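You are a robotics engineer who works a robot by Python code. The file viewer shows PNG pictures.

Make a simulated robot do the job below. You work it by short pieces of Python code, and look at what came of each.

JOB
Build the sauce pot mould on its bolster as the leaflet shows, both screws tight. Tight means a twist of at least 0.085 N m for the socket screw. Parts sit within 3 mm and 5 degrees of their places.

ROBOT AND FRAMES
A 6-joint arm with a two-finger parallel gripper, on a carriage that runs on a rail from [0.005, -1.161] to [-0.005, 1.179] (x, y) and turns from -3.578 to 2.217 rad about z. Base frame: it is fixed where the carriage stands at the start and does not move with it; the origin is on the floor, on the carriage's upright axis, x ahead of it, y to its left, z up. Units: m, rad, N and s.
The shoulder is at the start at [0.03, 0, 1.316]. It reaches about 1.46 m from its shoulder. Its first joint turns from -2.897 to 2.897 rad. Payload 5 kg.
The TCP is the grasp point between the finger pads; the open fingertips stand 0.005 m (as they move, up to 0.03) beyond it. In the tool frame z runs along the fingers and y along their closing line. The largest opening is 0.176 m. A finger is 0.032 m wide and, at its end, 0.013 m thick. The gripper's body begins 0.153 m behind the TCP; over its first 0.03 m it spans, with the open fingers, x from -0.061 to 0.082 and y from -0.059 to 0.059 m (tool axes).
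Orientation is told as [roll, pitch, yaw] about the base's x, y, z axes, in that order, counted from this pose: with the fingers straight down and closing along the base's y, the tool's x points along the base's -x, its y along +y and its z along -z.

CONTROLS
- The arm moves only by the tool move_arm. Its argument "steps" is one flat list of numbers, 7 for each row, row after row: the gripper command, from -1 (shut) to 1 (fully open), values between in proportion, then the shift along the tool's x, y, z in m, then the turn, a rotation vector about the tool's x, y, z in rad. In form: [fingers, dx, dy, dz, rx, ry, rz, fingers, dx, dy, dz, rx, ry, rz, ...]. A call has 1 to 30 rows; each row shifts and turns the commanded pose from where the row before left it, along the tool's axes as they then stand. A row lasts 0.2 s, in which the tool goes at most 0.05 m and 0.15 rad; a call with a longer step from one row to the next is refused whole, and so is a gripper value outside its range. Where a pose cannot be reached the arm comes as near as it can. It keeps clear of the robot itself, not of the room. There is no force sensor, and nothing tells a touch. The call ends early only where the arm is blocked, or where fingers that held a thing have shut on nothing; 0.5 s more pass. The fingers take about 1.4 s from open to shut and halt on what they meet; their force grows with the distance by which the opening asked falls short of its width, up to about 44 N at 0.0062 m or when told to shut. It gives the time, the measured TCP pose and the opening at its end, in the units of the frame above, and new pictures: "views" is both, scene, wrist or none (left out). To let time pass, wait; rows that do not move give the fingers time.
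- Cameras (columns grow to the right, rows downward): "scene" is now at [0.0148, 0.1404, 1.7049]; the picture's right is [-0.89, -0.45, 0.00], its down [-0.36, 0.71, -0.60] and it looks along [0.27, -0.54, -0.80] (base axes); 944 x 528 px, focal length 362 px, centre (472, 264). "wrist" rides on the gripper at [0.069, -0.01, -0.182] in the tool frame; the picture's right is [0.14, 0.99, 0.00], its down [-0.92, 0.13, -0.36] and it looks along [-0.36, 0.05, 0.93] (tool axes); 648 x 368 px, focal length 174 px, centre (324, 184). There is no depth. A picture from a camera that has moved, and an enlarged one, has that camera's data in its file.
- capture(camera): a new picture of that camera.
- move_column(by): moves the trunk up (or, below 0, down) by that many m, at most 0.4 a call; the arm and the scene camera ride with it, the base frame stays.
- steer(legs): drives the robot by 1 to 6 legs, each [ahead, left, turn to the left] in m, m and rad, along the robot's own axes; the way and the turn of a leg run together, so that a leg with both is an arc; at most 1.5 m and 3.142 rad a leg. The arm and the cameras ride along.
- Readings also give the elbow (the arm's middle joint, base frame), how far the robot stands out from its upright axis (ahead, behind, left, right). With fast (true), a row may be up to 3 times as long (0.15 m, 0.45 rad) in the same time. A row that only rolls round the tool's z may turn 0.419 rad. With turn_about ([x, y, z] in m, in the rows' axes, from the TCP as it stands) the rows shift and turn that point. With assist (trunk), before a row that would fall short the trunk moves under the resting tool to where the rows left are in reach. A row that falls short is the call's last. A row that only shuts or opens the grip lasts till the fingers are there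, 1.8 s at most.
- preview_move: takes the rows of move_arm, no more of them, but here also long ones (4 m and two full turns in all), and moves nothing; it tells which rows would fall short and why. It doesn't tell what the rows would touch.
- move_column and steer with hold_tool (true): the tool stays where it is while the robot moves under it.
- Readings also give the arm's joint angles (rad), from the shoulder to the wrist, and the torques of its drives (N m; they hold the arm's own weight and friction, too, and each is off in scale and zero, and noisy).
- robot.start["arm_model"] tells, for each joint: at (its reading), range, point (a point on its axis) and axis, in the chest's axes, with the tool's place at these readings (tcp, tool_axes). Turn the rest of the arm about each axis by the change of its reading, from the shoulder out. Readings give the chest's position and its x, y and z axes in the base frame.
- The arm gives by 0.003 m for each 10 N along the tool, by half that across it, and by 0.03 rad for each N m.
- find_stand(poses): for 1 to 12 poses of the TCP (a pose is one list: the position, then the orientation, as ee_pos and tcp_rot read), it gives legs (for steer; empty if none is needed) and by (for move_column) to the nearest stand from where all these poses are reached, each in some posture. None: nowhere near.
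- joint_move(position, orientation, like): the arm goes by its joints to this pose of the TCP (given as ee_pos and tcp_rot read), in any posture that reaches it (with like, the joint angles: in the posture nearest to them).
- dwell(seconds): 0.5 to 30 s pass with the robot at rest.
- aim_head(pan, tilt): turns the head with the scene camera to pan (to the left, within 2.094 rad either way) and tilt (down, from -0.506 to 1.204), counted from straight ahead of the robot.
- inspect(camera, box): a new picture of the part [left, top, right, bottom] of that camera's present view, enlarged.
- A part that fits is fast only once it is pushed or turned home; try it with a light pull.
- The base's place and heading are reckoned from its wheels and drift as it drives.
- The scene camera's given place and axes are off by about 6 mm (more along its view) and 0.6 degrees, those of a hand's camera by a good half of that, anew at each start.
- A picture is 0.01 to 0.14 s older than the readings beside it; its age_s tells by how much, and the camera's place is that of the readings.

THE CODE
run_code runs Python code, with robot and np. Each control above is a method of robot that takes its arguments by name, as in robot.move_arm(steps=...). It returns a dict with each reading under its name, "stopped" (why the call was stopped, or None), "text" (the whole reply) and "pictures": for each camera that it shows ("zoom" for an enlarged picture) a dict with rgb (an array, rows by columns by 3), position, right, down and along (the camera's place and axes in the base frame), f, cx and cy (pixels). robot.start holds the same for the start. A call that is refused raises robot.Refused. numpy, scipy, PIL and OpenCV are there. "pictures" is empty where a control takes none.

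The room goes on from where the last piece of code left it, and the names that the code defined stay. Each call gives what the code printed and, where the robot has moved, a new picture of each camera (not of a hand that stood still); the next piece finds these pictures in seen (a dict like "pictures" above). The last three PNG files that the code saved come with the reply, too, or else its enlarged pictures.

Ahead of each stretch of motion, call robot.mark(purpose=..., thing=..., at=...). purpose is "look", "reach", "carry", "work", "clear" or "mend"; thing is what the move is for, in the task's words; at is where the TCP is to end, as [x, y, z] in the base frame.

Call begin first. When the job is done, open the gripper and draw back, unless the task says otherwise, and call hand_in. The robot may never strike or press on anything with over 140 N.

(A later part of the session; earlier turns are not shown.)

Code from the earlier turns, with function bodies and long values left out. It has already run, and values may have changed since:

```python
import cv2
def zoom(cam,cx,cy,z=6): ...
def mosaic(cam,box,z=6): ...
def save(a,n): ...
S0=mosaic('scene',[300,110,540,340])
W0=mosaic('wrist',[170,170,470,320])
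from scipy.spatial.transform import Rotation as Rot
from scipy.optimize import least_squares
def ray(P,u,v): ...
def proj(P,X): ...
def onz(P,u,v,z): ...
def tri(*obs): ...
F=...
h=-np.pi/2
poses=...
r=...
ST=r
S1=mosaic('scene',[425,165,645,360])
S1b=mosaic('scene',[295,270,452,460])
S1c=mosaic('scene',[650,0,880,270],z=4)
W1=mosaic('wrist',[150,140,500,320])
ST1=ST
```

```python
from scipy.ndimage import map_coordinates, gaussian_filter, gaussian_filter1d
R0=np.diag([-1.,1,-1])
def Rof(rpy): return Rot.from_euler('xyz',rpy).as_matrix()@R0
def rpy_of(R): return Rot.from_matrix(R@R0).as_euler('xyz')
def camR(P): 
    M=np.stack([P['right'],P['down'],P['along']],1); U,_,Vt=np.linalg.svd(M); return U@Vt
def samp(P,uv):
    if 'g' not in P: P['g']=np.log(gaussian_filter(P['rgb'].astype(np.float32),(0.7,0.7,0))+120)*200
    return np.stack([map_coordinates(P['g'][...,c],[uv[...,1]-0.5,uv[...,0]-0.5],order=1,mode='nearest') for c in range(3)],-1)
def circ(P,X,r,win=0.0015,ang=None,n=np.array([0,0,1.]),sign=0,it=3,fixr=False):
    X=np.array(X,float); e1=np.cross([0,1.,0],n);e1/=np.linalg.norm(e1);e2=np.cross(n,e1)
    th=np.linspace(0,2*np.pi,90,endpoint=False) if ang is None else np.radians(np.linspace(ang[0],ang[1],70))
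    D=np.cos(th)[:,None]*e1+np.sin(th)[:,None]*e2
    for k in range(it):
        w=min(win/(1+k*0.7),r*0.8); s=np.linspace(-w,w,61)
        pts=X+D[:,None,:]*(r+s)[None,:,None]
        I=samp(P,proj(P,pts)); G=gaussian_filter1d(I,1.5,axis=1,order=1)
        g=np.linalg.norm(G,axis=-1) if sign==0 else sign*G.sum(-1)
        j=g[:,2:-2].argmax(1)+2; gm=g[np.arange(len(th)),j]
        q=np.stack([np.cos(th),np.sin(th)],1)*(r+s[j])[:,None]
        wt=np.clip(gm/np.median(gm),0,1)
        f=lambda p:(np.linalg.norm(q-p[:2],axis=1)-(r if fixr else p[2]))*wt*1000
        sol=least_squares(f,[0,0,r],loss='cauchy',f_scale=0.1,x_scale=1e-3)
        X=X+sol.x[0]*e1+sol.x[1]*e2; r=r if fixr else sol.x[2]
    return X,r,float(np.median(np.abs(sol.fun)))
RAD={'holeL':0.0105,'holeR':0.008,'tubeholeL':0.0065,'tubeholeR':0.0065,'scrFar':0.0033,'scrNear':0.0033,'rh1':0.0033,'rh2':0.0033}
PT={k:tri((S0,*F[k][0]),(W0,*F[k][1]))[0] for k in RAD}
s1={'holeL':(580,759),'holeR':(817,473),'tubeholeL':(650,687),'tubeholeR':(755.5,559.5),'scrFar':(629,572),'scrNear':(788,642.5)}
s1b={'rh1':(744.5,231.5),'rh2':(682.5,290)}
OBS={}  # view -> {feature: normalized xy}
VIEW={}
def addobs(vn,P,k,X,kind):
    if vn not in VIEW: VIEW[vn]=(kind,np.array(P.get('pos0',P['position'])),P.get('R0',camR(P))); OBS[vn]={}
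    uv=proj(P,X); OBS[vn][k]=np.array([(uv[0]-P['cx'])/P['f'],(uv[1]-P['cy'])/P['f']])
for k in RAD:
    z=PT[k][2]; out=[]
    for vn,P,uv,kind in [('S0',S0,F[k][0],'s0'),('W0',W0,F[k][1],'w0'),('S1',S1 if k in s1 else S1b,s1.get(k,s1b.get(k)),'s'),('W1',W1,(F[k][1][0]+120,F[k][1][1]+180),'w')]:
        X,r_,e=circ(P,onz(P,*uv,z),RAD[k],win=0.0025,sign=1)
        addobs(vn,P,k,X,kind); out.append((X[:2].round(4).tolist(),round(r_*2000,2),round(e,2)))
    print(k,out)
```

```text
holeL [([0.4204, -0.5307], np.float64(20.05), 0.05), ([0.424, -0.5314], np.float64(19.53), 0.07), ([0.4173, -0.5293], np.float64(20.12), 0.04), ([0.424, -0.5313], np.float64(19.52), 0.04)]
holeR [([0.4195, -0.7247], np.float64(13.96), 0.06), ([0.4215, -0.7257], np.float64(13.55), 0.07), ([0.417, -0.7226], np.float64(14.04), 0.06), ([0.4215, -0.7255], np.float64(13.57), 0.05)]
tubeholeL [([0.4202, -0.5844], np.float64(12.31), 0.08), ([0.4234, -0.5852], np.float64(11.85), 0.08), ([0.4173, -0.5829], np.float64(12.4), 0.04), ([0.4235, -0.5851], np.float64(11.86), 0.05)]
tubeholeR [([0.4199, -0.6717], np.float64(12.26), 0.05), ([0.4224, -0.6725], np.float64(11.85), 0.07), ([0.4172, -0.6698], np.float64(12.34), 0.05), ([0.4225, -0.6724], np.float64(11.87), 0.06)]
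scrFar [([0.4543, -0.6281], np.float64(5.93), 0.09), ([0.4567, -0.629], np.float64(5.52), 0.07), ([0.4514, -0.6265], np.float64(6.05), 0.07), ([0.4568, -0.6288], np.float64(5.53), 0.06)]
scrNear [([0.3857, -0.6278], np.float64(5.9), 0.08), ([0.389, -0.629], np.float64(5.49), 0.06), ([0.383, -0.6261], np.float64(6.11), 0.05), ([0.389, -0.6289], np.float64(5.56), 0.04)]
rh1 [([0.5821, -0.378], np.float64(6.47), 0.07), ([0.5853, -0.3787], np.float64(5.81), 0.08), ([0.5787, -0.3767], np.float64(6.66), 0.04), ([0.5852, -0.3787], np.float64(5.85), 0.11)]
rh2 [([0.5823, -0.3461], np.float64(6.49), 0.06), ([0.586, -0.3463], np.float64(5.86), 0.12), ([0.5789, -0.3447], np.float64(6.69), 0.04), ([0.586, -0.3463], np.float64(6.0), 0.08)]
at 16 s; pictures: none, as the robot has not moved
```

```python
from scipy.spatial.transform import Slerp
WMAX=0.1763
def gcmd(w): return float(np.clip(2*w/WMAX-1,-1,1))
def Ry(yaw,roll=0,pitch=0): return Rof([roll,pitch,yaw])
CMD={'p':np.array([0.1969,-0.6061,1.1555]),'R':Rof([0,0.0005,-0.002]),'w':WMAX}
LOG=[]
def plan(wps,v=0.042,wv=0.13,blend=0.03,acc=0.018,grip_at=None):
    # wps: list of (p,R,w); None keeps the value before
    P=[CMD['p'].copy()];Rs=[CMD['R'].copy()];Ws=[CMD['w']]
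    for p,R,w in wps:
        P.append(P[-1] if p is None else np.array(p,float));Rs.append(Rs[-1] if R is None else R);Ws.append(Ws[-1] if w is None else w)
    P=np.array(P)
    ln=[max(np.linalg.norm(P[i+1]-P[i]),Rot.from_matrix(Rs[i].T@Rs[i+1]).magnitude()*v/wv,1e-5) for i in range(len(P)-1)]
    S=np.r_[0,np.cumsum(ln)];T=S[-1]
    n=1
    while True:
        st=np.minimum(np.minimum(acc*np.arange(1,n+1),acc*np.arange(n,0,-1)*0.7),v)
        if st.sum()>=T: break
        n+=1
    ss=np.minimum(np.cumsum(st)*T/st.sum(),T)
    sl=Slerp(S,Rot.from_matrix(Rs))
    lin=lambda s:np.array([np.interp(s,S,P[:,k]) for k in range(3)])
    out=[]
    for s in ss:
        p=lin(s)
        for i in range(1,len(P)-1):
            b=min(blend,ln[i-1]/2,ln[i]/2)
            if abs(s-S[i])<b:
                t=(s-S[i]+b)/(2*b); p=(1-t)**2*lin(S[i]-b)+2*t*(1-t)*P[i]+t*t*lin(S[i]+b)
        out.append((p,sl(s).as_matrix(),float(np.interp(s,S,Ws))))
    return out
def rows_of(path):
    p,R=CMD['p'],CMD['R'];rows=[]
    for q,Q,w in path:
        rows.append([gcmd(w),*(R.T@(q-p)),*Rot.from_matrix(R.T@Q).as_rotvec()]);p,R=q,Q
    return rows
def run(path,quiet=False):
    global ST
    for i in range(0,len(path),30):
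        part=path[i:i+30]
        r=robot.move_arm(steps=[float(x) for row in rows_of(part) for x in row])
        ST=r
        CMD['p'],CMD['R'],CMD['w']=part[-1][0].copy(),part[-1][1].copy(),part[-1][2]
        LOG.append((r['t'],CMD['p'].copy(),CMD['R'].copy(),CMD['w'],r['ee_pos'],r['tcp_rot'],r['width'],r['joint angles'],r['joint torques']))
        if r['stopped']:
            print('STOPPED',r['text']); CMD['p']=np.array(r['ee_pos']);CMD['R']=Rof(r['tcp_rot']); raise RuntimeError('stopped')
    if not quiet: print('t',r['t'],'pos',r['ee_pos'],'err mm',((np.array(r['ee_pos'])-CMD['p'])*1000).round(1),'rot',r['tcp_rot'],'w',r['width'],'q7',r['joint angles'][-1],'tq',r['joint torques'])
    return r
def go(*wps,**k): return run(plan(wps,**k))
H=-np.pi/2
path=plan([([0.583,-0.308,1.005],Ry(H),0.045)])
print(len(path),robot.preview_move(steps=[float(x) for row in rows_of(path) for x in row])['text'])
robot.mark(purpose='reach',thing='first brass tube',at=[0.583,-0.308,0.95])
r=run(path); print(r['text'])
```

```text
15 would fall short: row 9, 10, 11, 12, 13, 14, 15 (row 9: the arm would meet the robot's body; short by 0.03 m and 0.087 rad; another posture of the arm reaches the last pose; with assist the robot looks for a place from which the rows are in reach)
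t 17.8 pos [0.423, -0.4332, 1.0678] err mm [-160.  -125.2   62.8] rot [-0.016, 0.002, -0.912] w 0.0928 q7 0.311 tq [-1.77, -33.67, 1.97, -17.46, -0.79, 0.12, 0.94]
t: 17.8
ee_pos: [0.423, -0.4332, 1.0678]
tcp_rot: [-0.016, 0.002, -0.912]
width: 0.0928
joint angles: [-0.232, 0.154, 0.0, 2.232, -0.023, 0.763, 0.311]
joint torques: [-1.77, -33.67, 1.97, -17.46, -0.79, 0.12, 0.94]
elbow: [0.1362, -0.2241, 1.7104]
out of reach, approached as far as the arm can: row 9 (row 9: the arm would meet the robot's body; short by 0.027 m and 0.087 rad)
joints allow a turn about the tool's z of: [2.618, 0.0]
trunk travel left (down, up): [-0.043, 0.307]
robot x, y, heading: [-0.0053, -0.121, -0.85]
stands out: [1.048, 1.239, 1.106, 0.938]
chest position: [-0.0006, -0.1187, 1.0768]
chest axes: [[0.6605, -0.7508, -0.0001], [0.7508, 0.6605, 0.0001], [0.0, -0.0002, 1.0]]
head pan, tilt: [-0.099, 0.749]
at 18 s; pictures: scene, wrist
```

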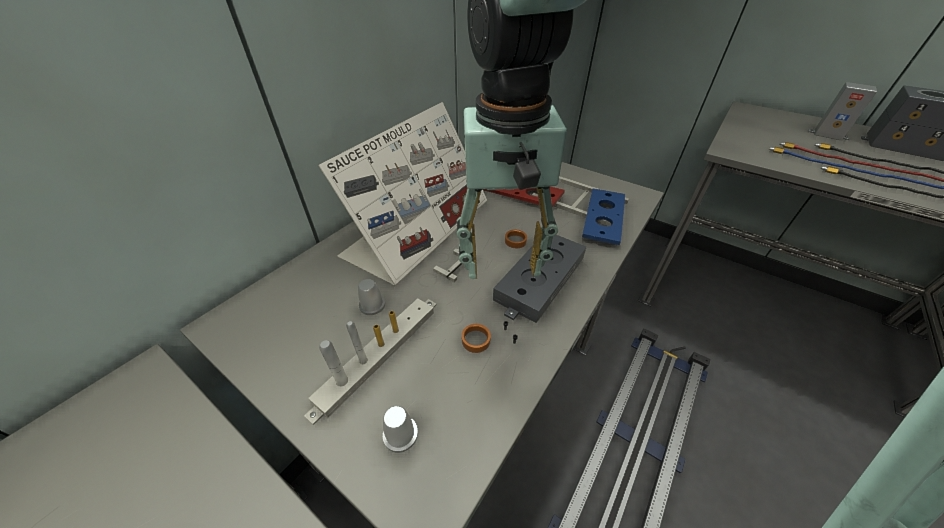

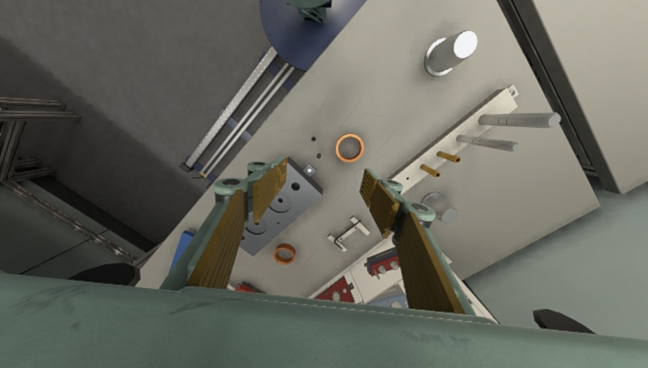

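```python
W2=mosaic('wrist',[160,15,570,300]); ST2=ST
G2=mosaic('scene',[435,100,595,290]); save(G2['rgb'],'a.png')
def sync(r):
    CMD['p']=np.array(r['ee_pos']);CMD['R']=Rof(r['tcp_rot'])
def run(path,quiet=False):
    global ST
    for i in range(0,len(path),30):
        part=path[i:i+30]
        steps=[float(x) for row in rows_of(part) for x in row]
        pv=robot.preview_move(steps=steps)['text']
        if 'every row is in reach' not in pv: raise RuntimeError('preview: '+pv)
        r=robot.move_arm(steps=steps)
        ST=r
        CMD['p'],CMD['R'],CMD['w']=part[-1][0].copy(),part[-1][1].copy(),part[-1][2]
        LOG.append((r['t'],CMD['p'].copy(),CMD['R'].copy(),CMD['w'],r['ee_pos'],r['tcp_rot'],r['width'],r['joint angles'],r['joint torques']))
        if r['stopped'] or 'out of reach' in r['text']:
            print('STOPPED',r['text']); sync(r); raise RuntimeError('stopped')
    if not quiet: print('t',r['t'],'pos',r['ee_pos'],'err mm',((np.array(r['ee_pos'])-CMD['p'])*1000).round(1),'rot',r['tcp_rot'],'w',r['width'],'q7',r['joint angles'][-1],'tq',r['joint torques'])
    return r
robot.mark(purpose='mend',thing='carriage heading, so that the arm reaches the rack',at=ST['ee_pos'])
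r=robot.steer(legs=[[0,0,0.65]],hold_tool=True); print(r['text'])
r=robot.aim_head(pan=-0.72,tilt=0.72); print(r['text'])
ST=r; sync(r); CMD['w']=0.0928
```

```text
t: 23.6
ee_pos: [0.4244, -0.4291, 1.0676]
tcp_rot: [0.002, -0.002, -0.905]
width: 0.0928
joint angles: [0.469, 0.154, 0.0, 2.234, 0.002, 0.754, 0.244]
joint torques: [-0.91, -34.07, 1.16, -17.16, -0.07, -0.08, 0.25]
elbow: [0.143, -0.2131, 1.7105]
trunk travel left (down, up): [-0.044, 0.306]
robot x, y, heading: [0.0004, -0.1167, -0.191]
stands out: [0.546, 0.426, 1.525, 1.275]
chest position: [-0.0006, -0.1185, 1.0768]
chest axes: [[0.982, -0.189, 0.0], [0.189, 0.982, 0.0], [0.0, 0.0, 1.0]]
head pan, tilt: [-0.099, 0.749]
t: 25.0
ee_pos: [0.4245, -0.4291, 1.0676]
tcp_rot: [0.002, -0.002, -0.905]
width: 0.0928
joint angles: [0.468, 0.152, 0.0, 2.234, 0.0, 0.754, 0.244]
joint torques: [-1.34, -32.32, 0.88, -16.41, -0.13, 0.06, 0.29]
elbow: [0.1423, -0.2104, 1.7113]
trunk travel left (down, up): [-0.044, 0.306]
robot x, y, heading: [0.0004, -0.1167, -0.191]
stands out: [0.546, 0.427, 1.525, 1.275]
chest position: [-0.0006, -0.1185, 1.0768]
chest axes: [[0.982, -0.1891, 0.0], [0.1891, 0.982, 0.0], [0.0, 0.0, 1.0]]
head pan, tilt: [-0.721, 0.721]
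at 25 s; pictures: scene, wrist, a.png
```

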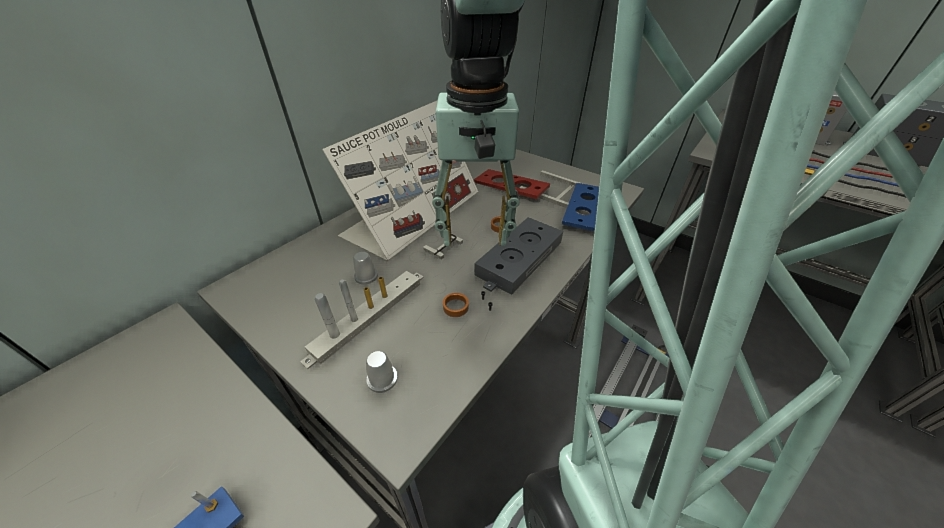

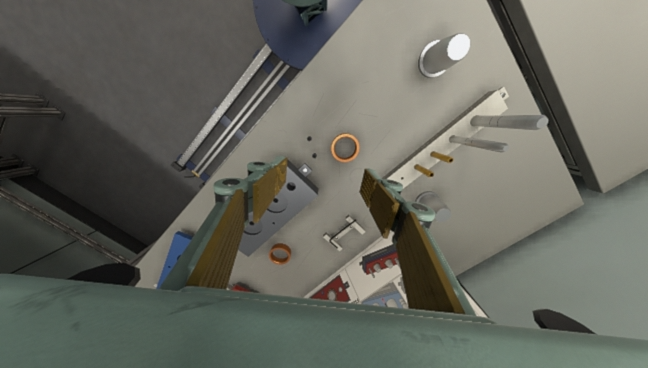

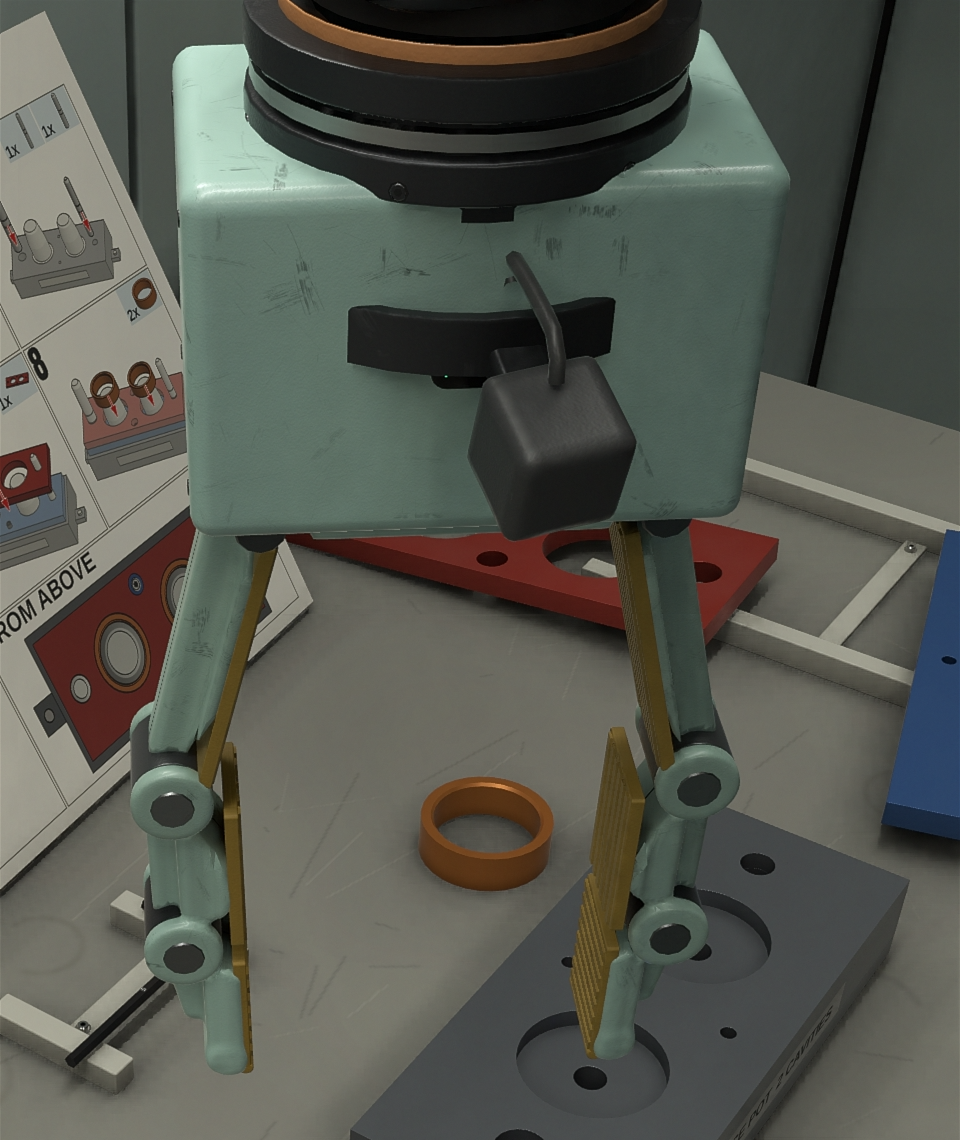

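```python
W3=mosaic('wrist',[160,15,570,300]); ST3=ST
S3=mosaic('scene',[295,160,610,400])
robot.mark(purpose='reach',thing='first brass tube',at=[0.583,-0.308,0.95])
r=go(([0.583,-0.308,1.005],Ry(H),0.045))
W4=mosaic('wrist',[160,15,480,300]); ST4=ST
save(W4['rgb'],'a.png')
```

```text
t 27.0 pos [0.5837, -0.3081, 1.0033] err mm [ 0.7 -0.1 -1.7] rot [-0.003, -0.006, -1.571] w 0.0448 q7 1.258 tq [-1.44, -44.98, 0.87, -15.95, -0.33, 0.0, 0.39]
at 27 s; pictures: scene, wrist, a.png
```

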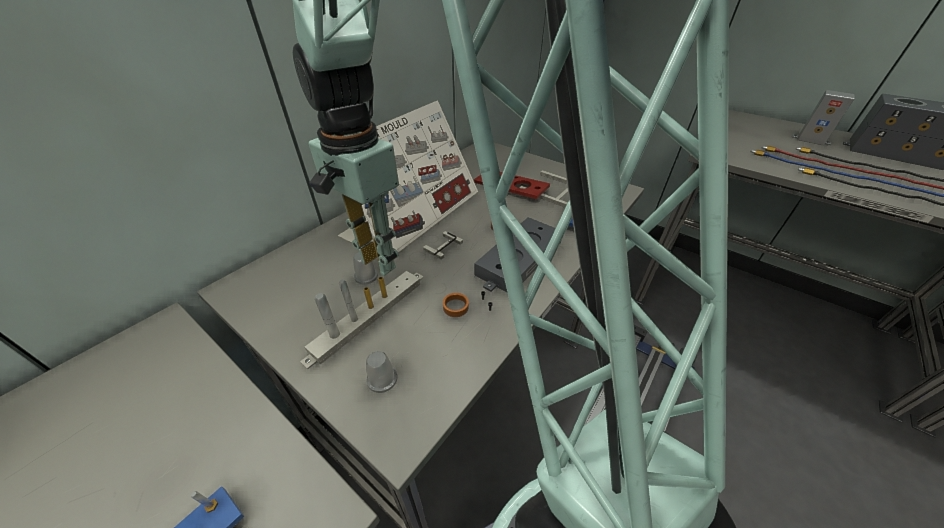

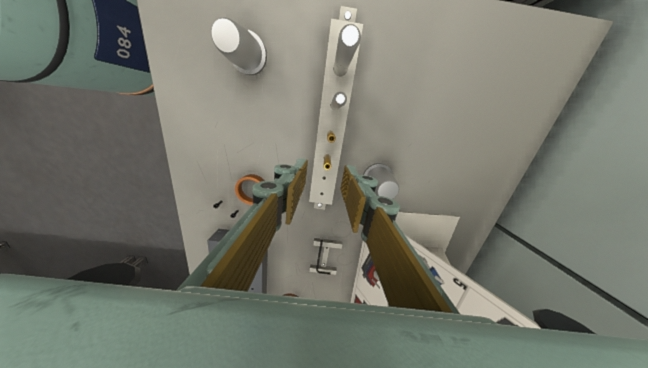

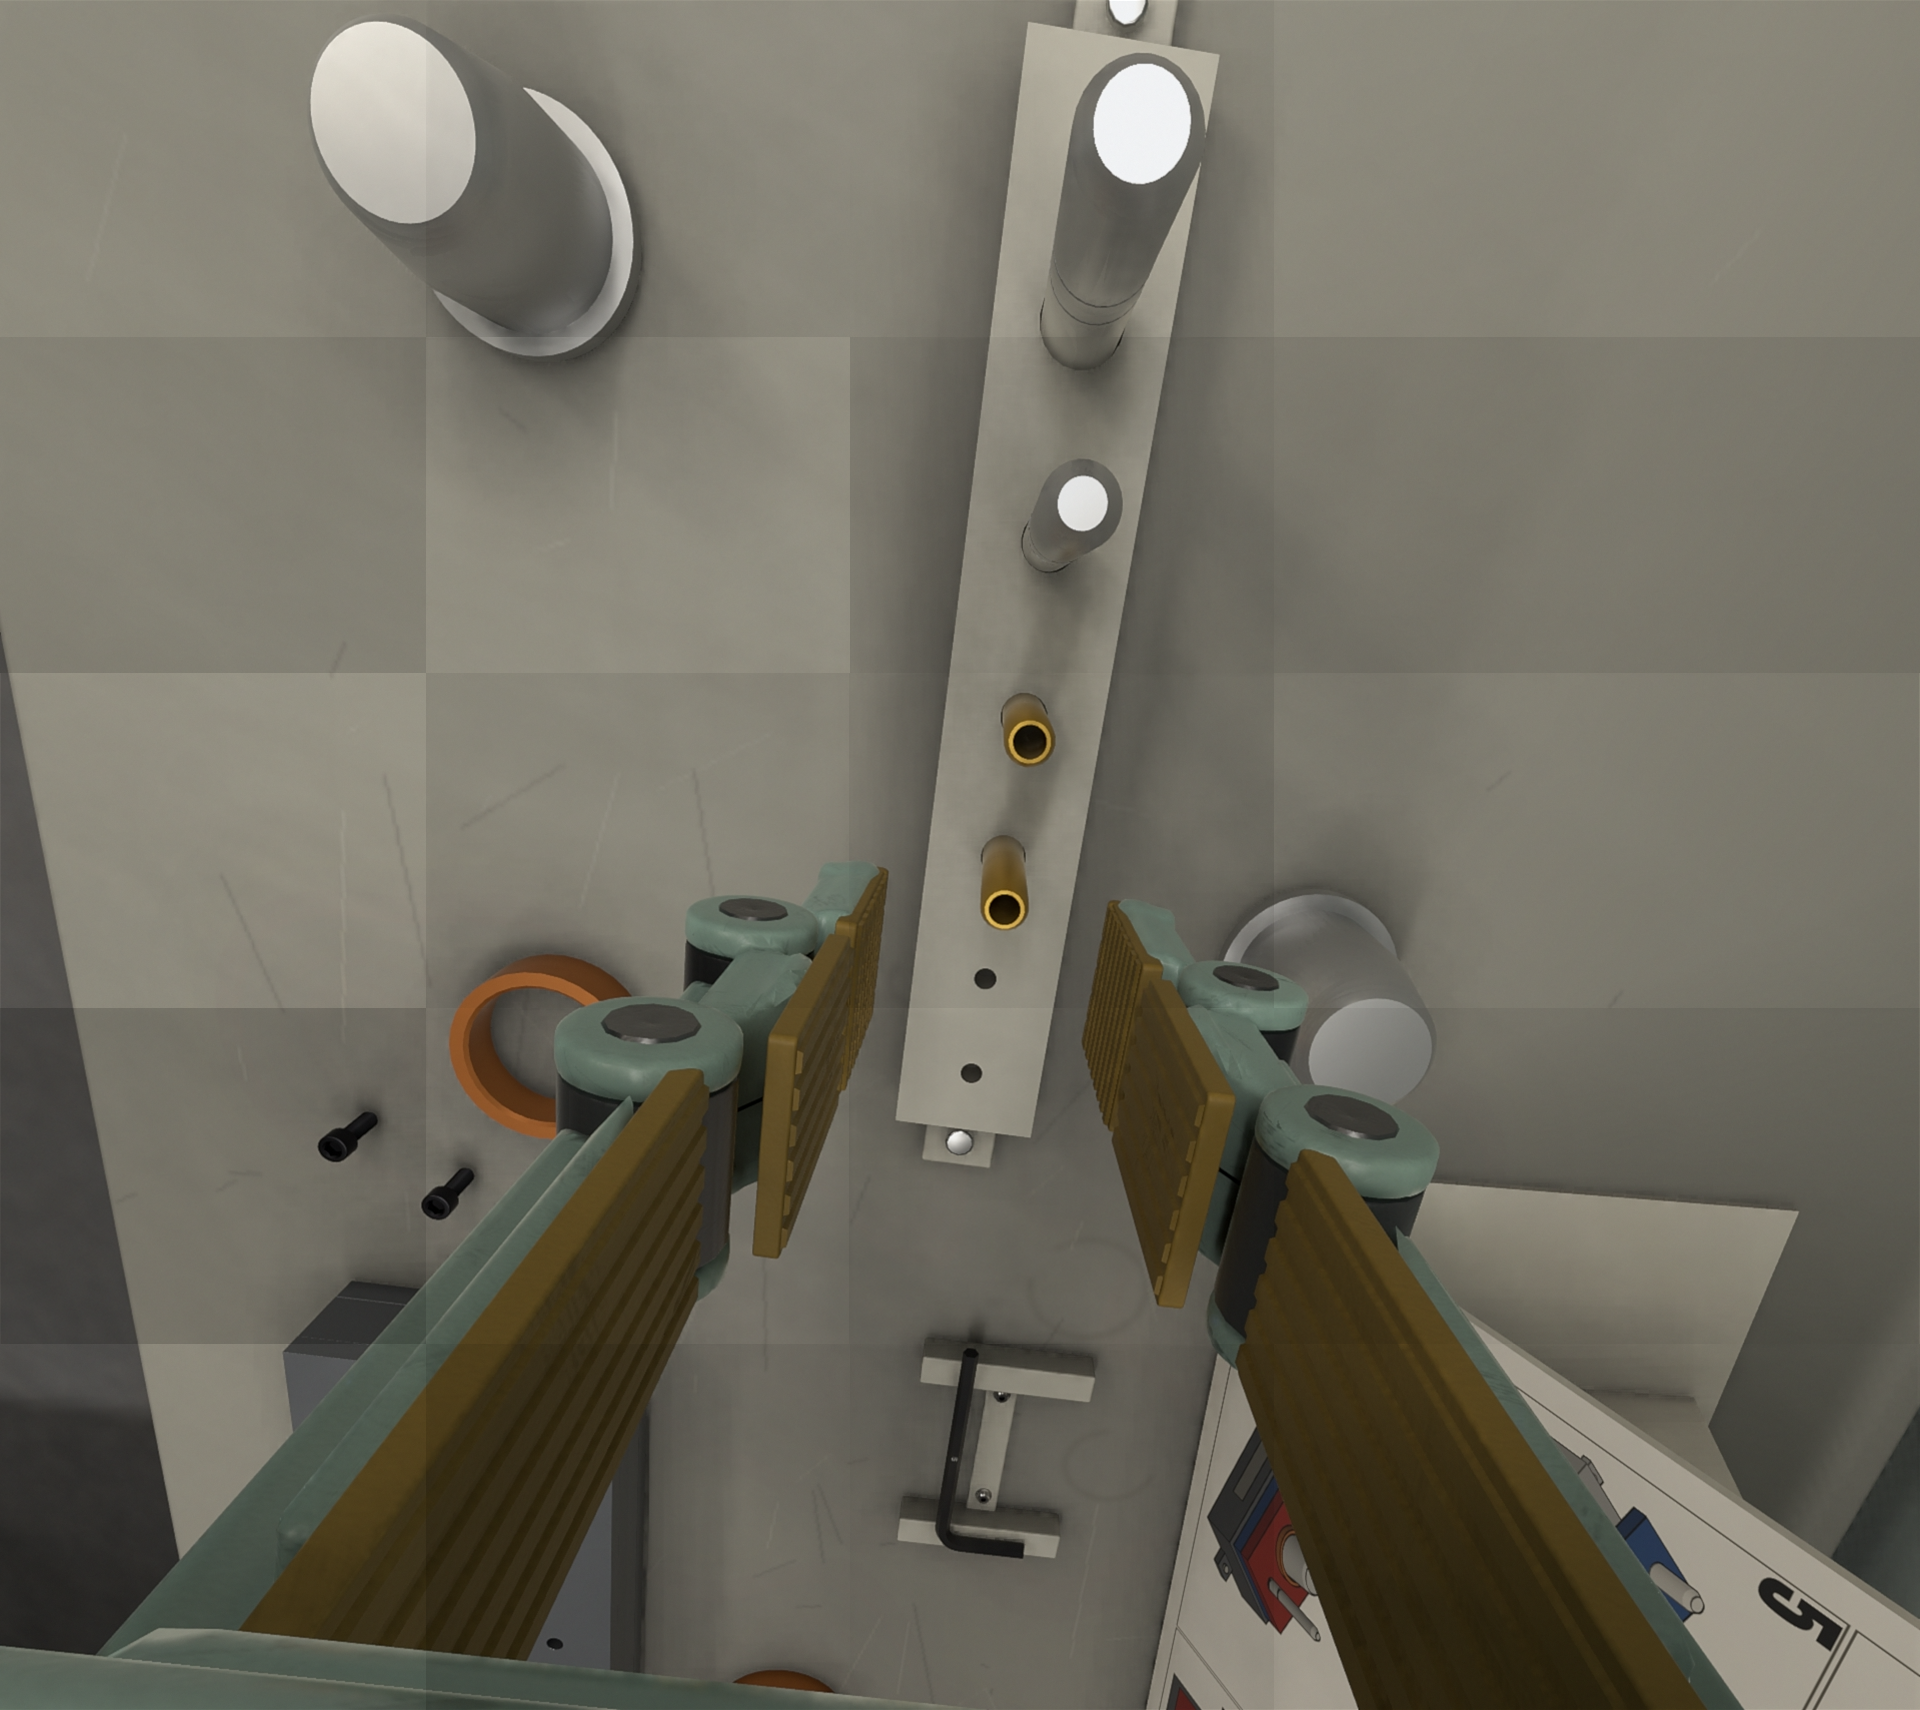

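```python
def coarse(P,X,r,sign,rng=0.006,step=0.0004):
    th=np.linspace(0,2*np.pi,40,endpoint=False);D=np.stack([np.cos(th),np.sin(th),0*th],1)
    g=np.arange(-rng,rng+1e-9,step);C=np.array([[a,b,0] for a in g for b in g])+X
    d=0.0006
    I1=samp(P,proj(P,C[:,None]+D*(r+d)));I0=samp(P,proj(P,C[:,None]+D*(r-d)))
    sc=np.linalg.norm(I1-I0,axis=-1) if sign==0 else sign*(I1-I0).mean(-1)
    sc=np.sign(sc)*np.sqrt(np.abs(sc))
    return C[sc.mean(1).argmax()]
FE={'holeL':(0.0099,1),'holeR':(0.0069,1),'tubeholeL':(0.006,1),'tubeholeR':(0.006,1),'scrFar':(0.0029,1),'scrNear':(0.0029,1),'rh1':(0.0031,1),'rh2':(0.0031,1),
    'tube1top':(0.004,1),'tube2top':(0.004,1),'thintop':(0.004,-1),'thicktop':(0.007,-1),'core1top':(0.0165,-1),'core2top':(0.0165,-1)}
for k in ['tube1top','tube2top','thintop','thicktop','core1top']: PT[k]=tri((S0,*F[k][0]),(W0,*F[k][1]))[0]
PT['core2top']=np.array([0.4399,-0.1695,0.929])
for k,uv in {'tube1top':(1004,909),'tube2top':(1029,741),'thintop':(1082,503),'thicktop':(1141,124),'core1top':(1370,1052),'core2top':(393,122)}.items():
    X,r_,e=circ(W4,onz(W4,*uv,PT[k][2]),FE[k][0],win=0.003,sign=FE[k][1]); print(k,X,r_,e); FE[k]=(r_,FE[k][1])
def autoobs(vn,P,kind,keys=None,rng=0.006,verbose=True):
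    got=[]
    for k in (keys or FE):
        r_,sg=FE[k];uv=proj(P,PT[k]);h,w=P['rgb'].shape[:2]
        if not(15<uv[0]<w-15 and 15<uv[1]<h-15): continue
        X=coarse(P,PT[k],r_,sg,rng); X,r2,e=circ(P,X,r_,win=0.001,sign=sg)
        if abs(r2-r_)<0.00035+0.015*r_ and e<0.11: addobs(vn,P,k,X,kind);got.append(k)
    if verbose: print(vn,got)
OBS.clear();VIEW.clear()
for vn,P,kind in [('S0',S0,'s0'),('W0',W0,'w0'),('S1',S1,'s1'),('S1',S1b,'s1'),('W1',W1,'w1'),('W2',W2,'w1'),('W3',W3,'w2'),('S3',S3,'s2'),('W4',W4,'w2')]: autoobs(vn,P,kind,rng=0.008)
save(cv2.resize(W3['rgb'],None,fx=0.7,fy=0.7,interpolation=cv2.INTER_AREA),'a.png')
```

```text
tube1top [ 0.5865 -0.3077  0.9404] 0.0037450964011096124 0.031934450768847135
tube2top [ 0.5865 -0.2678  0.94  ] 0.0037836162247966796 0.03237895972807768
thintop [ 0.586  -0.2227  0.9956] 0.00409099843340386 0.004906109986820298
thicktop [ 0.586  -0.1721  0.9946] 0.007116191699425117 0.002376211957599156
core1top [ 0.6889 -0.3365  0.9302] 0.016140062278904767 0.04606648359177573
core2top [ 0.4445 -0.1694  0.929 ] 0.016015364720768834 0.0320813740080682
S0 ['holeL', 'holeR', 'tubeholeL', 'tubeholeR', 'scrNear', 'rh1', 'rh2', 'tube1top', 'tube2top', 'thintop', 'thicktop', 'core2top']
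W0 ['holeL', 'holeR', 'tubeholeL', 'tubeholeR', 'scrFar', 'scrNear', 'tube1top', 'tube2top', 'thintop', 'thicktop', 'core2top']
S1 ['holeL', 'holeR', 'tubeholeL', 'tubeholeR', 'scrFar', 'scrNear']
S1 ['rh1', 'rh2', 'tube1top', 'tube2top', 'thintop', 'thicktop', 'core1top', 'core2top']
W1 ['holeL', 'holeR', 'tubeholeL', 'tubeholeR', 'scrFar', 'scrNear', 'tube1top', 'thintop', 'thicktop', 'core2top']
W2 ['holeL', 'holeR', 'tubeholeL', 'tubeholeR', 'scrFar', 'rh2', 'tube1top', 'tube2top', 'thintop', 'thicktop', 'core1top', 'core2top']
W3 ['holeL', 'holeR', 'tubeholeL', 'tubeholeR', 'scrFar', 'rh1', 'rh2', 'tube1top', 'tube2top', 'thintop', 'thicktop', 'core1top', 'core2top']
S3 ['holeL', 'tubeholeL', 'tubeholeR', 'scrNear', 'rh1', 'rh2', 'tube1top', 'tube2top', 'thintop', 'thicktop', 'core1top', 'core2top']
W4 ['scrFar', 'rh1', 'rh2', 'tube1top', 'tube2top', 'thintop', 'thicktop', 'core1top', 'core2top']
at 27 s; pictures: a.png
```

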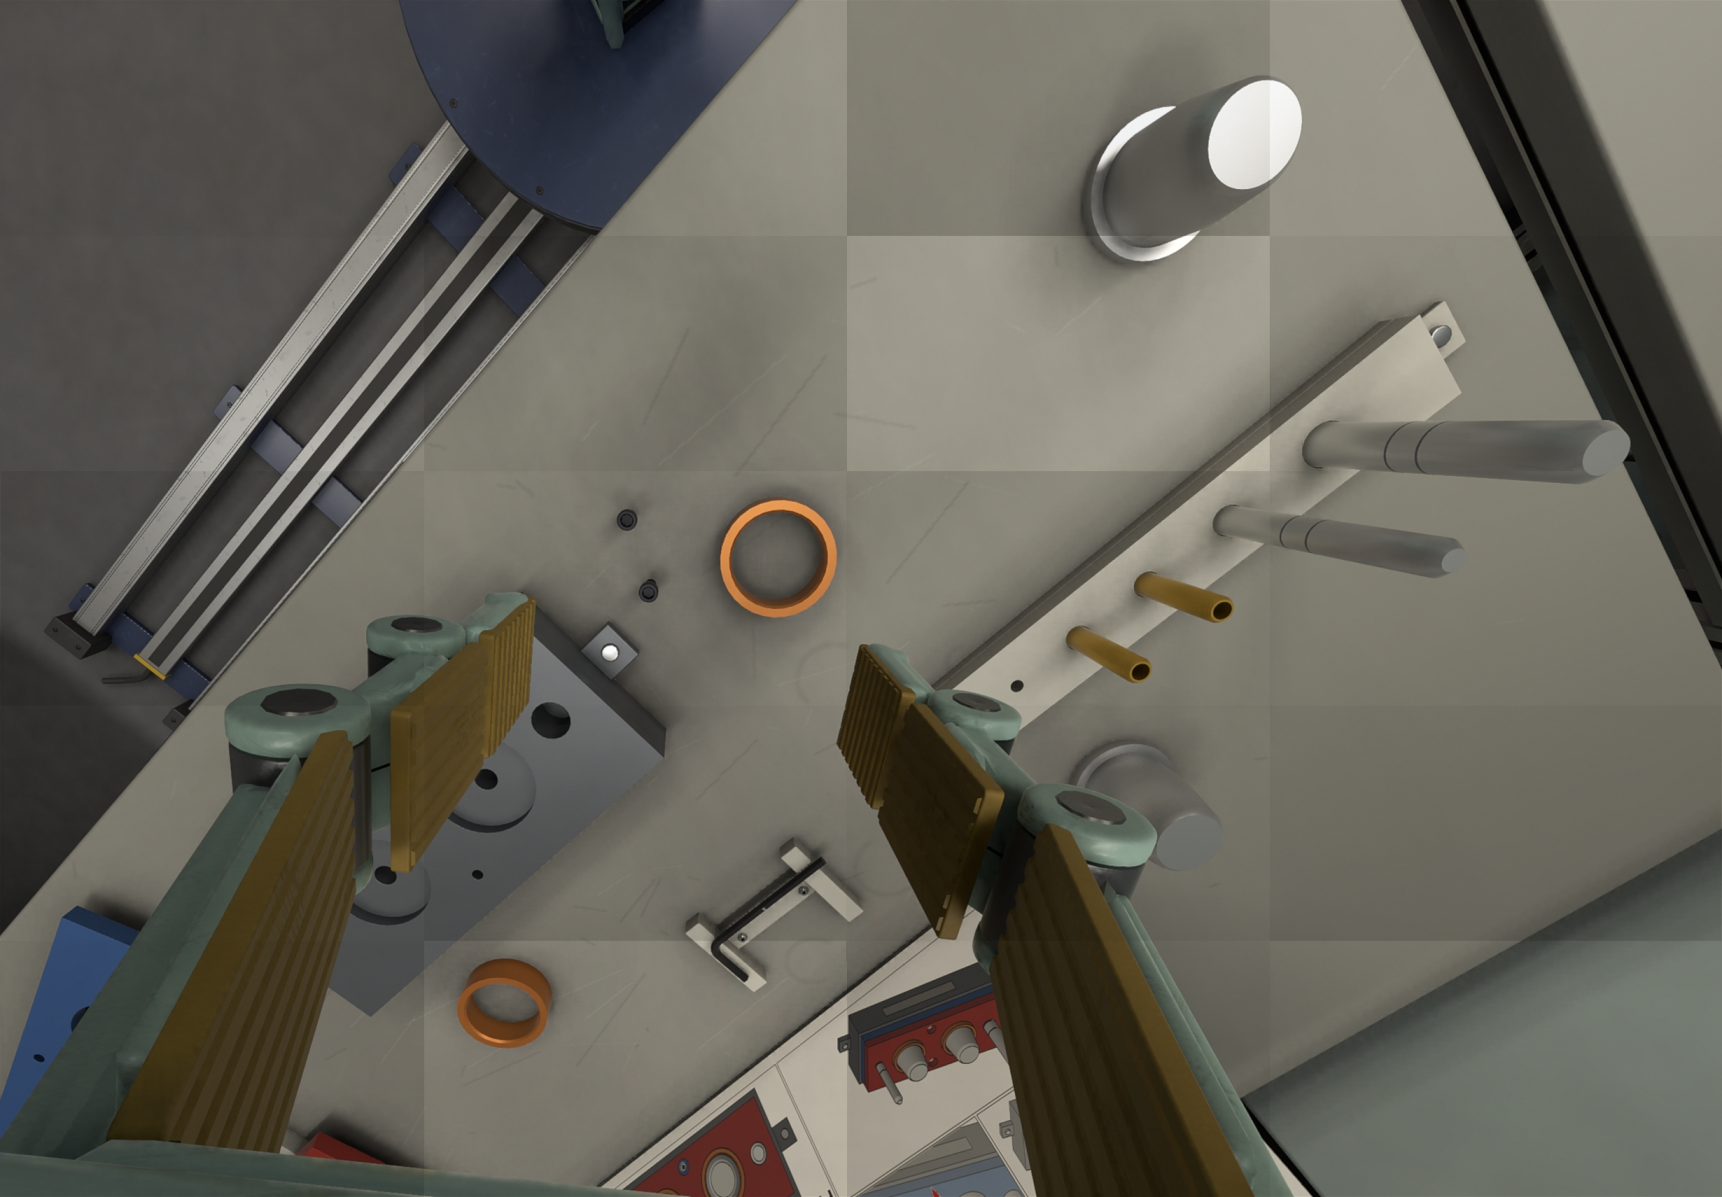

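```python
Rc=[];pc=[]
for P,s in [(W0,robot.start),(W1,ST1),(W2,ST2),(W3,ST3),(W4,ST4)]:
    R=Rof(s['tcp_rot']);Rc.append(R.T@camR(P));pc.append(R.T@(P['position']-s['ee_pos']));print(pc[-1],Rot.from_matrix(Rc[-1]).as_rotvec())
```

```text
[ 0.0692 -0.0113 -0.1812] [-0.3037 -0.2661  1.4137]
[ 0.0695 -0.0097 -0.1814] [-0.3035 -0.2665  1.4142]
[ 0.0695 -0.0103 -0.1809] [-0.3036 -0.266   1.4136]
[ 0.068  -0.0089 -0.1821] [-0.3053 -0.266   1.4135]
[ 0.0678 -0.0115 -0.182 ] [-0.3055 -0.2655  1.4137]
at 27 s; pictures: none, as the robot has not moved
```

```python
Rtc=R0.T@camR(W0); ptc=np.array([0.0693,-0.0099,-0.1818])
def tool_from(pos,Rcam):
    R=Rcam@Rtc.T; return pos-R@ptc,R
for P,s in [(W0,robot.start),(W1,ST1),(W2,ST2),(W3,ST3),(W4,ST4)]:
    p,R=tool_from(P['position'],camR(P)); print(p,s['ee_pos'],rpy_of(R),s['tcp_rot'])
def withpose(P,pos,R):
    Q=dict(P);Q.setdefault('pos0',np.array(P['position']));Q.setdefault('R0',camR(P))
    Q['position']=np.array(pos);Q['right'],Q['down'],Q['along']=R[:,0],R[:,1],R[:,2];return Q
def nxy(P,u,v): return np.array([(u-P['cx'])/P['f'],(v-P['cy'])/P['f']])
# clicked corners
clicks={'S0':(S0,{'cLF':(791,651),'cLN':(982,721),'cRN':(1187,424),'cRF':(1011,367)}),
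'W0':(W0,{'cLF':(1047,442),'cLN':(1087,257),'cRN':(559,190),'cRF':(555,384)}),
'S1':(S1,{'cLF':(411.5,740.5),'cLN':(682,876.5),'cRN':(969,491.5),'cRF':(727.5,394.5)}),
'W3':(W3,{'cLF':(665/.7,756/.7),'cRF':(371/.7,1016.5/.7)}),'W4':(W4,{'cLN':(283,1351)})}
for vn,(P,d) in clicks.items():
    for k,uv in d.items():
        OBS[vn][k]=nxy(P,*uv); PT[k]=tri((S0,*F[k][0]),(W0,*F[k][1]))[0]
OBS['W3'].pop('rh1',None)
SAMEZ=[['holeL','holeR','scrFar','scrNear','cLF','cLN','cRN','cRF'],['tubeholeL','tubeholeR'],['rh1','rh2'],['tube1top','tube2top'],['core1top','core2top']]
# finger features: (left xy, right xy, opening, name)
FING=[(nxy(W4,753,909),nxy(W4,1246,978),0.0448,'d'),(nxy(W4,650,1023),nxy(W4,1351,1117),0.0448,'m'),
      (nxy(W3,417/.7,624/.7),nxy(W3,975/.7,702/.7),0.0928,'d'),(nxy(W3,299/.7,702/.7),nxy(W3,1091/.7,806/.7),0.0928,'m')]
CAL={'w':np.zeros(6),'s':np.zeros(6),'d0':np.zeros(3),'d1':np.zeros(3)}; VN={}
def rv(v): return Rot.from_rotvec(v).as_matrix()
def truepose(kind,pos,R,cal,nz):
    c=cal[kind[0]]
    p=pos+R@c[:3];Q=R@rv(c[3:])
    piv=pos+np.array([0,0,0.15 if kind[0]=='w' else 0])
    N=rv(nz[3:]);p=piv+N@(p-piv)+nz[:3];Q=N@Q
    if kind[1]!='2':
        d=cal['d'+kind[1]];D=rv([0,0,d[2]]);c0=np.array([0,-0.12,0]);p=c0+D@(p-c0)+[d[0],d[1],0];Q=D@Q
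    return p,Q
SIGP,SIGR=0.0004,0.0008
def BA(verbose=True):
    vs=list(VIEW);ks=[k for k in PT if sum(k in OBS[v] for v in vs)>=2]
    def unpack(x):
        cal={'w':x[:6],'s':x[6:12],'d0':x[12:15],'d1':x[15:18]};i=18
        nz={v:x[i+6*j:i+6*j+6] for j,v in enumerate(vs)};i+=6*len(vs)
        return cal,nz,{k:x[i+3*j:i+3*j+3] for j,k in enumerate(ks)}
    def fing(cal):
        o=ptc+Rtc@cal['w'][:3];Q=Rtc@rv(cal['w'][3:]);M=np.diag([1,-1,1.]);out=[]
        for l,r_,w,n in FING:
            d1=Q@np.r_[r_,1];d2=M@Q@np.r_[l,1];o2=M@o
            t=np.linalg.lstsq(np.stack([d1,-d2],1),o2-o,rcond=None)[0]
            nn=np.cross(d1,d2);out.append(((o+t[0]*d1+o2+t[1]*d2)/2,(o2-o)@nn/np.linalg.norm(nn),w))
        return out
    def res(x,det=None):
        cal,nz,pt=unpack(x);out=[]
        for v in vs:
            kind,pos,R=VIEW[v];p,Q=truepose(kind,pos,R,cal,nz[v])
            kk=[k for k in OBS[v] if k in pt]
            if kk:
                c=(np.array([pt[k] for k in kk])-p)@Q;e=(c[:,:2]/c[:,2:]-np.array([OBS[v][k] for k in kk]))*(1047 if kind[0]=='w' else 2172)
                if det is not None: det[v]={k:round(float(np.linalg.norm(a)),1) for k,a in zip(kk,e)}
                e=e.ravel()/0.5;out.append(np.sign(e)*np.sqrt(4*np.log1p(e*e/4)))
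            out.append(nz[v][:3]/SIGP);out.append(nz[v][3:]/SIGR)
        out+= [cal['w'][:3]/0.0025,cal['w'][3:]/0.005,cal['s'][:3]/0.005,cal['s'][3:]/0.008,cal['d0']/[0.002,0.002,0.004],cal['d1']/[0.002,0.002,0.004]]
        for g in SAMEZ:
            z=np.array([pt[k][2] for k in g if k in pt])
            if len(z)>1: out.append((z-z.mean())/0.00005)
        out.append(np.array([f[1] for f in fing(cal)])/0.00015)
        return np.concatenate(out)
    x0=np.concatenate([CAL['w'],CAL['s'],CAL['d0'],CAL['d1']]+[VN.get(v,np.zeros(6)) for v in vs]+[PT[k] for k in ks])
    sol=least_squares(res,x0,x_scale=1e-3,max_nfev=25)
    cal,nz,pt=unpack(sol.x);CAL.update(cal);VN.update(nz);PT.update(pt)
    det={};res(sol.x,det)
    sd=np.sqrt(np.diag(np.linalg.inv(sol.jac.T@sol.jac)))
    if verbose:
        print('cost',sol.cost,len(sol.fun)-len(x0));print({k:(v*1000).round(1) for k,v in cal.items()});print('sd w',(sd[:6]*1000).round(1))
        for v in vs: print(v,(nz[v]*1000).round(1),'med',np.median(list(det.get(v,{0:0}).values())),{k:e for k,e in det.get(v,{}).items() if e>1.2})
        print([(f[0].round(4),round(f[1]*1000,2),f[2]) for f in fing(cal)])
import time;t0=time.time();BA();print(time.time()-t0)
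for k in PT: print(k,PT[k])
```

```text
[ 0.1967 -0.6062  1.1546] [0.1966, -0.6048, 1.1552] [0. 0. 0.] [0.0, 0.0, 0.0]
[ 0.1965 -0.606   1.1545] [0.1966, -0.6061, 1.1549] [-0.0003  0.0009 -0.0026] [0.0, 0.001, -0.002]
[ 0.4225 -0.4333  1.0669] [0.423, -0.4332, 1.0678] [-0.016   0.0021 -0.9119] [-0.016, 0.002, -0.912]
[ 0.4264 -0.4294  1.0679] [0.4245, -0.4291, 1.0676] [ 0.0032 -0.0029 -0.9046] [0.002, -0.002, -0.905]
[ 0.5824 -0.3097  1.0036] [0.5837, -0.3081, 1.0033] [-0.0015 -0.0066 -1.5708] [-0.003, -0.006, -1.571]
cost 174.49955825651205 180
{'w': array([ 0.8,  0.8, -0.7,  1.6, -5.8, -4.8]), 's': array([-7.7, -2.5,  8.9, -0.1,  2.2, -1.6]), 'd0': array([ 0.7,  1.4, -0.2]), 'd1': array([ 0.7,  0.4, -0.1])}
sd w [0.7 1.3 2.  0.7 1.1 0.6]
S0 [-0.1 -0.  -0.  -0.2  0.3 -0.2] med 0.1 {}
W0 [ 0.2  0.1  0.1  0.5 -0.5 -0.3] med 0.5 {'thintop': 20.2, 'thicktop': 14.7, 'core2top': 21.1}
S1 [ 0.  -0.1 -0.  -0.1 -0.1 -0. ] med 0.1 {}
W1 [ 0.1  0.3  0.1  1.3 -0.4 -0. ] med 0.25 {'thintop': 20.6, 'thicktop': 16.3, 'core2top': 23.1}
W2 [-0.1 -0.2  0.2 -2.9  1.9  0.2] med 0.5 {}
W3 [-0.8 -0.4 -0.2  1.   0.6  0.4] med 0.5 {'holeR': 26.7, 'cLF': 1.7}
S3 [ 0.1  0.2  0.   0.2 -0.1  0.3] med 0.1 {}
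W4 [ 0.6  0.1 -0.2  0.9 -0.8  0.2] med 0.2 {}
[(array([ 0.017 ,  0.0421, -0.0135]), np.float64(0.07), 0.0448), (array([ 0.0173,  0.0432, -0.0662]), np.float64(0.02), 0.0448), (array([ 0.0157,  0.0688, -0.012 ]), np.float64(0.12), 0.0928), (array([ 0.0175,  0.0681, -0.0692]), np.float64(-0.29), 0.0928)]
1.4796485900878906
holeL [ 0.427  -0.5309  0.903 ]
holeR [ 0.4278 -0.7274  0.903 ]
tubeholeL [ 0.4272 -0.585   0.8951]
tubeholeR [ 0.4275 -0.6733  0.8951]
scrFar [ 0.4615 -0.6292  0.903 ]
scrNear [ 0.3933 -0.6293  0.903 ]
rh1 [ 0.5871 -0.378   0.8831]
rh2 [ 0.587  -0.346   0.8831]
tube1top [ 0.5868 -0.3078  0.9393]
tube2top [ 0.5866 -0.2677  0.9393]
thintop [ 0.5864 -0.2225  0.9964]
thicktop [ 0.5861 -0.1723  0.9966]
core1top [ 0.6892 -0.3359  0.9301]
core2top [ 0.444  -0.1693  0.9301]
cLF [ 0.4813 -0.5031  0.903 ]
cLN [ 0.3721 -0.5041  0.903 ]
cRN [ 0.3727 -0.7538  0.903 ]
cRF [ 0.4827 -0.7542  0.903 ]
at 27 s; pictures: none, as the robot has not moved
```

```python
for v,ks in {'W0':['thintop','thicktop','core2top'],'W1':['thintop','thicktop','core2top'],'W3':['holeR']}.items():
    for k in ks: OBS[v].pop(k,None)
SIGP,SIGR=0.0007,0.0015
BA()
def fixed(vn,P):
    kind,pos,R=VIEW[vn];return withpose(P,*truepose(kind,pos,R,CAL,VN.get(vn,np.zeros(6))))
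def intool(P): 
    Q=dict(P);R=Rtc@rv(CAL['w'][3:]);Q['position']=ptc+Rtc@CAL['w'][:3];Q['right'],Q['down'],Q['along']=R[:,0],R[:,1],R[:,2];return Q
def toolpose(P):
    R=camR(P)@(Rtc@rv(CAL['w'][3:])).T;return P['position']-R@(ptc+Rtc@CAL['w'][:3]),R
def onplane(P,u,v,ax,val):
    o,d=ray(P,u,v);return o+d*(val-o[ax])/d[ax]
T4=intool(W4);T3=intool(W3)
print('tips',onplane(T4,887,870,1,-0.0224),onplane(T4,1110,901,1,0.0224),onplane(T4,1083,1043,1,0.0224))
print('midpad',onplane(T4,1208,1093,1,0.0224),onplane(T4,1158,1304,1,0.0224))
print('tips',onplane(T3,535/.7,600/.7,1,-0.0464),onplane(T3,861/.7,647/.7,1,0.0464),onplane(T3,837/.7,743/.7,1,0.0464))
A=fixed('S1',S1);B=fixed('S1',S1b)
def height(P,u,v,xy):
    o,d=ray(P,u,v);t=((np.array(xy[:2])-o[:2])@d[:2])/(d[:2]@d[:2]);return (o+t*d)[2]
print('table',height(A,668,947,PT['cLN']),height(A,407,811,PT['cLF']),'lines',height(A,670,933,PT['cLN']),height(A,408,797,PT['cLF']))
c=onz(B,181,858,PT['rh1'][2]);print('rack',c,height(B,197,887,c),height(B,192,878,c))
for k in PT: print(k,PT[k])
p,R=toolpose(fixed('W4',W4));print(p,rpy_of(R))
save(cv2.resize(S1b['rgb'][740:940,40:340],None,fx=3,fy=3,interpolation=cv2.INTER_CUBIC),'a.png')
save(np.clip(cv2.resize(S1['rgb'][720:1090,390:720],None,fx=3,fy=3,interpolation=cv2.INTER_CUBIC)*1.8,0,255).astype(np.uint8),'b.png')
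```

```text
cost 35.30524334653478 166
{'w': array([ 0.9, -0.1, -1. ,  1.8, -5.4, -4.7]), 's': array([-7.4, -1.7,  7.4, -0.3,  2. , -1.5]), 'd0': array([0.6, 1.4, 0.4]), 'd1': array([1.1, 0.7, 0.2])}
sd w [0.9 1.5 2.1 0.9 1.3 0.6]
S0 [-0.2  0.   0.  -0.1  0.2 -0.4] med 0.1 {}
W0 [ 0.3  0.2  0.1  0.9 -0.8 -0.5] med 0.4 {}
S1 [ 0.  -0.3 -0.1 -0.1 -0.  -0.1] med 0.1 {}
W1 [-0.1  0.2  0.1  1.5 -0.4  0. ] med 0.1 {}
W2 [ 0.2  0.2  0.3 -4.   3.4 -0.1] med 0.2 {}
W3 [-1.1 -0.7 -0.3  1.6  0.1  0.9] med 0.3 {'cLF': 1.5}
S3 [0.4 0.3 0.  0.2 0.  0.5] med 0.1 {}
W4 [ 0.5  0.2 -0.2  1.1 -0.3  0.5] med 0.1 {}
[(array([ 0.0183,  0.0419, -0.0144]), np.float64(0.08), 0.0448), (array([ 0.0185,  0.043 , -0.0666]), np.float64(0.04), 0.0448), (array([ 0.0171,  0.0683, -0.013 ]), np.float64(0.13), 0.0928), (array([ 0.0188,  0.0678, -0.0696]), np.float64(-0.27), 0.0928)]
tips [ 0.0212 -0.0224  0.0134] [0.0187 0.0224 0.024 ] [-0.0128  0.0224  0.0237]
midpad [ 0.0229  0.0224 -0.0752] [-0.0057  0.0224 -0.0757]
tips [ 0.0195 -0.0464  0.0167] [0.0184 0.0464 0.0198] [-0.0125  0.0464  0.0212]
table 0.8638068138337189 0.8644068037663585 lines 0.8715999579408595 0.8722334233835646
rack [ 0.563  -0.1161  0.8825] 0.8647911721113555 0.8703711000967523
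holeL [ 0.4266 -0.5302  0.9024]
holeR [ 0.4275 -0.727   0.9024]
tubeholeL [ 0.4268 -0.5844  0.8944]
tubeholeR [ 0.4272 -0.6727  0.8944]
scrFar [ 0.4612 -0.6286  0.9024]
scrNear [ 0.3929 -0.6287  0.9024]
rh1 [ 0.5869 -0.377   0.8825]
rh2 [ 0.5868 -0.3449  0.8825]
tube1top [ 0.5865 -0.3067  0.9388]
tube2top [ 0.5864 -0.2665  0.9388]
thintop [ 0.5861 -0.2213  0.996 ]
thicktop [ 0.5859 -0.1711  0.9962]
core1top [ 0.689  -0.3348  0.9296]
core2top [ 0.4435 -0.168   0.9296]
cLF [ 0.481  -0.5023  0.9024]
cLN [ 0.3716 -0.5033  0.9024]
cRN [ 0.3723 -0.7533  0.9024]
cRF [ 0.4824 -0.7536  0.9024]
[ 0.583  -0.3092  1.0033] [-0.0012 -0.0055 -1.5703]
at 27 s; pictures: a.png, b.png
```

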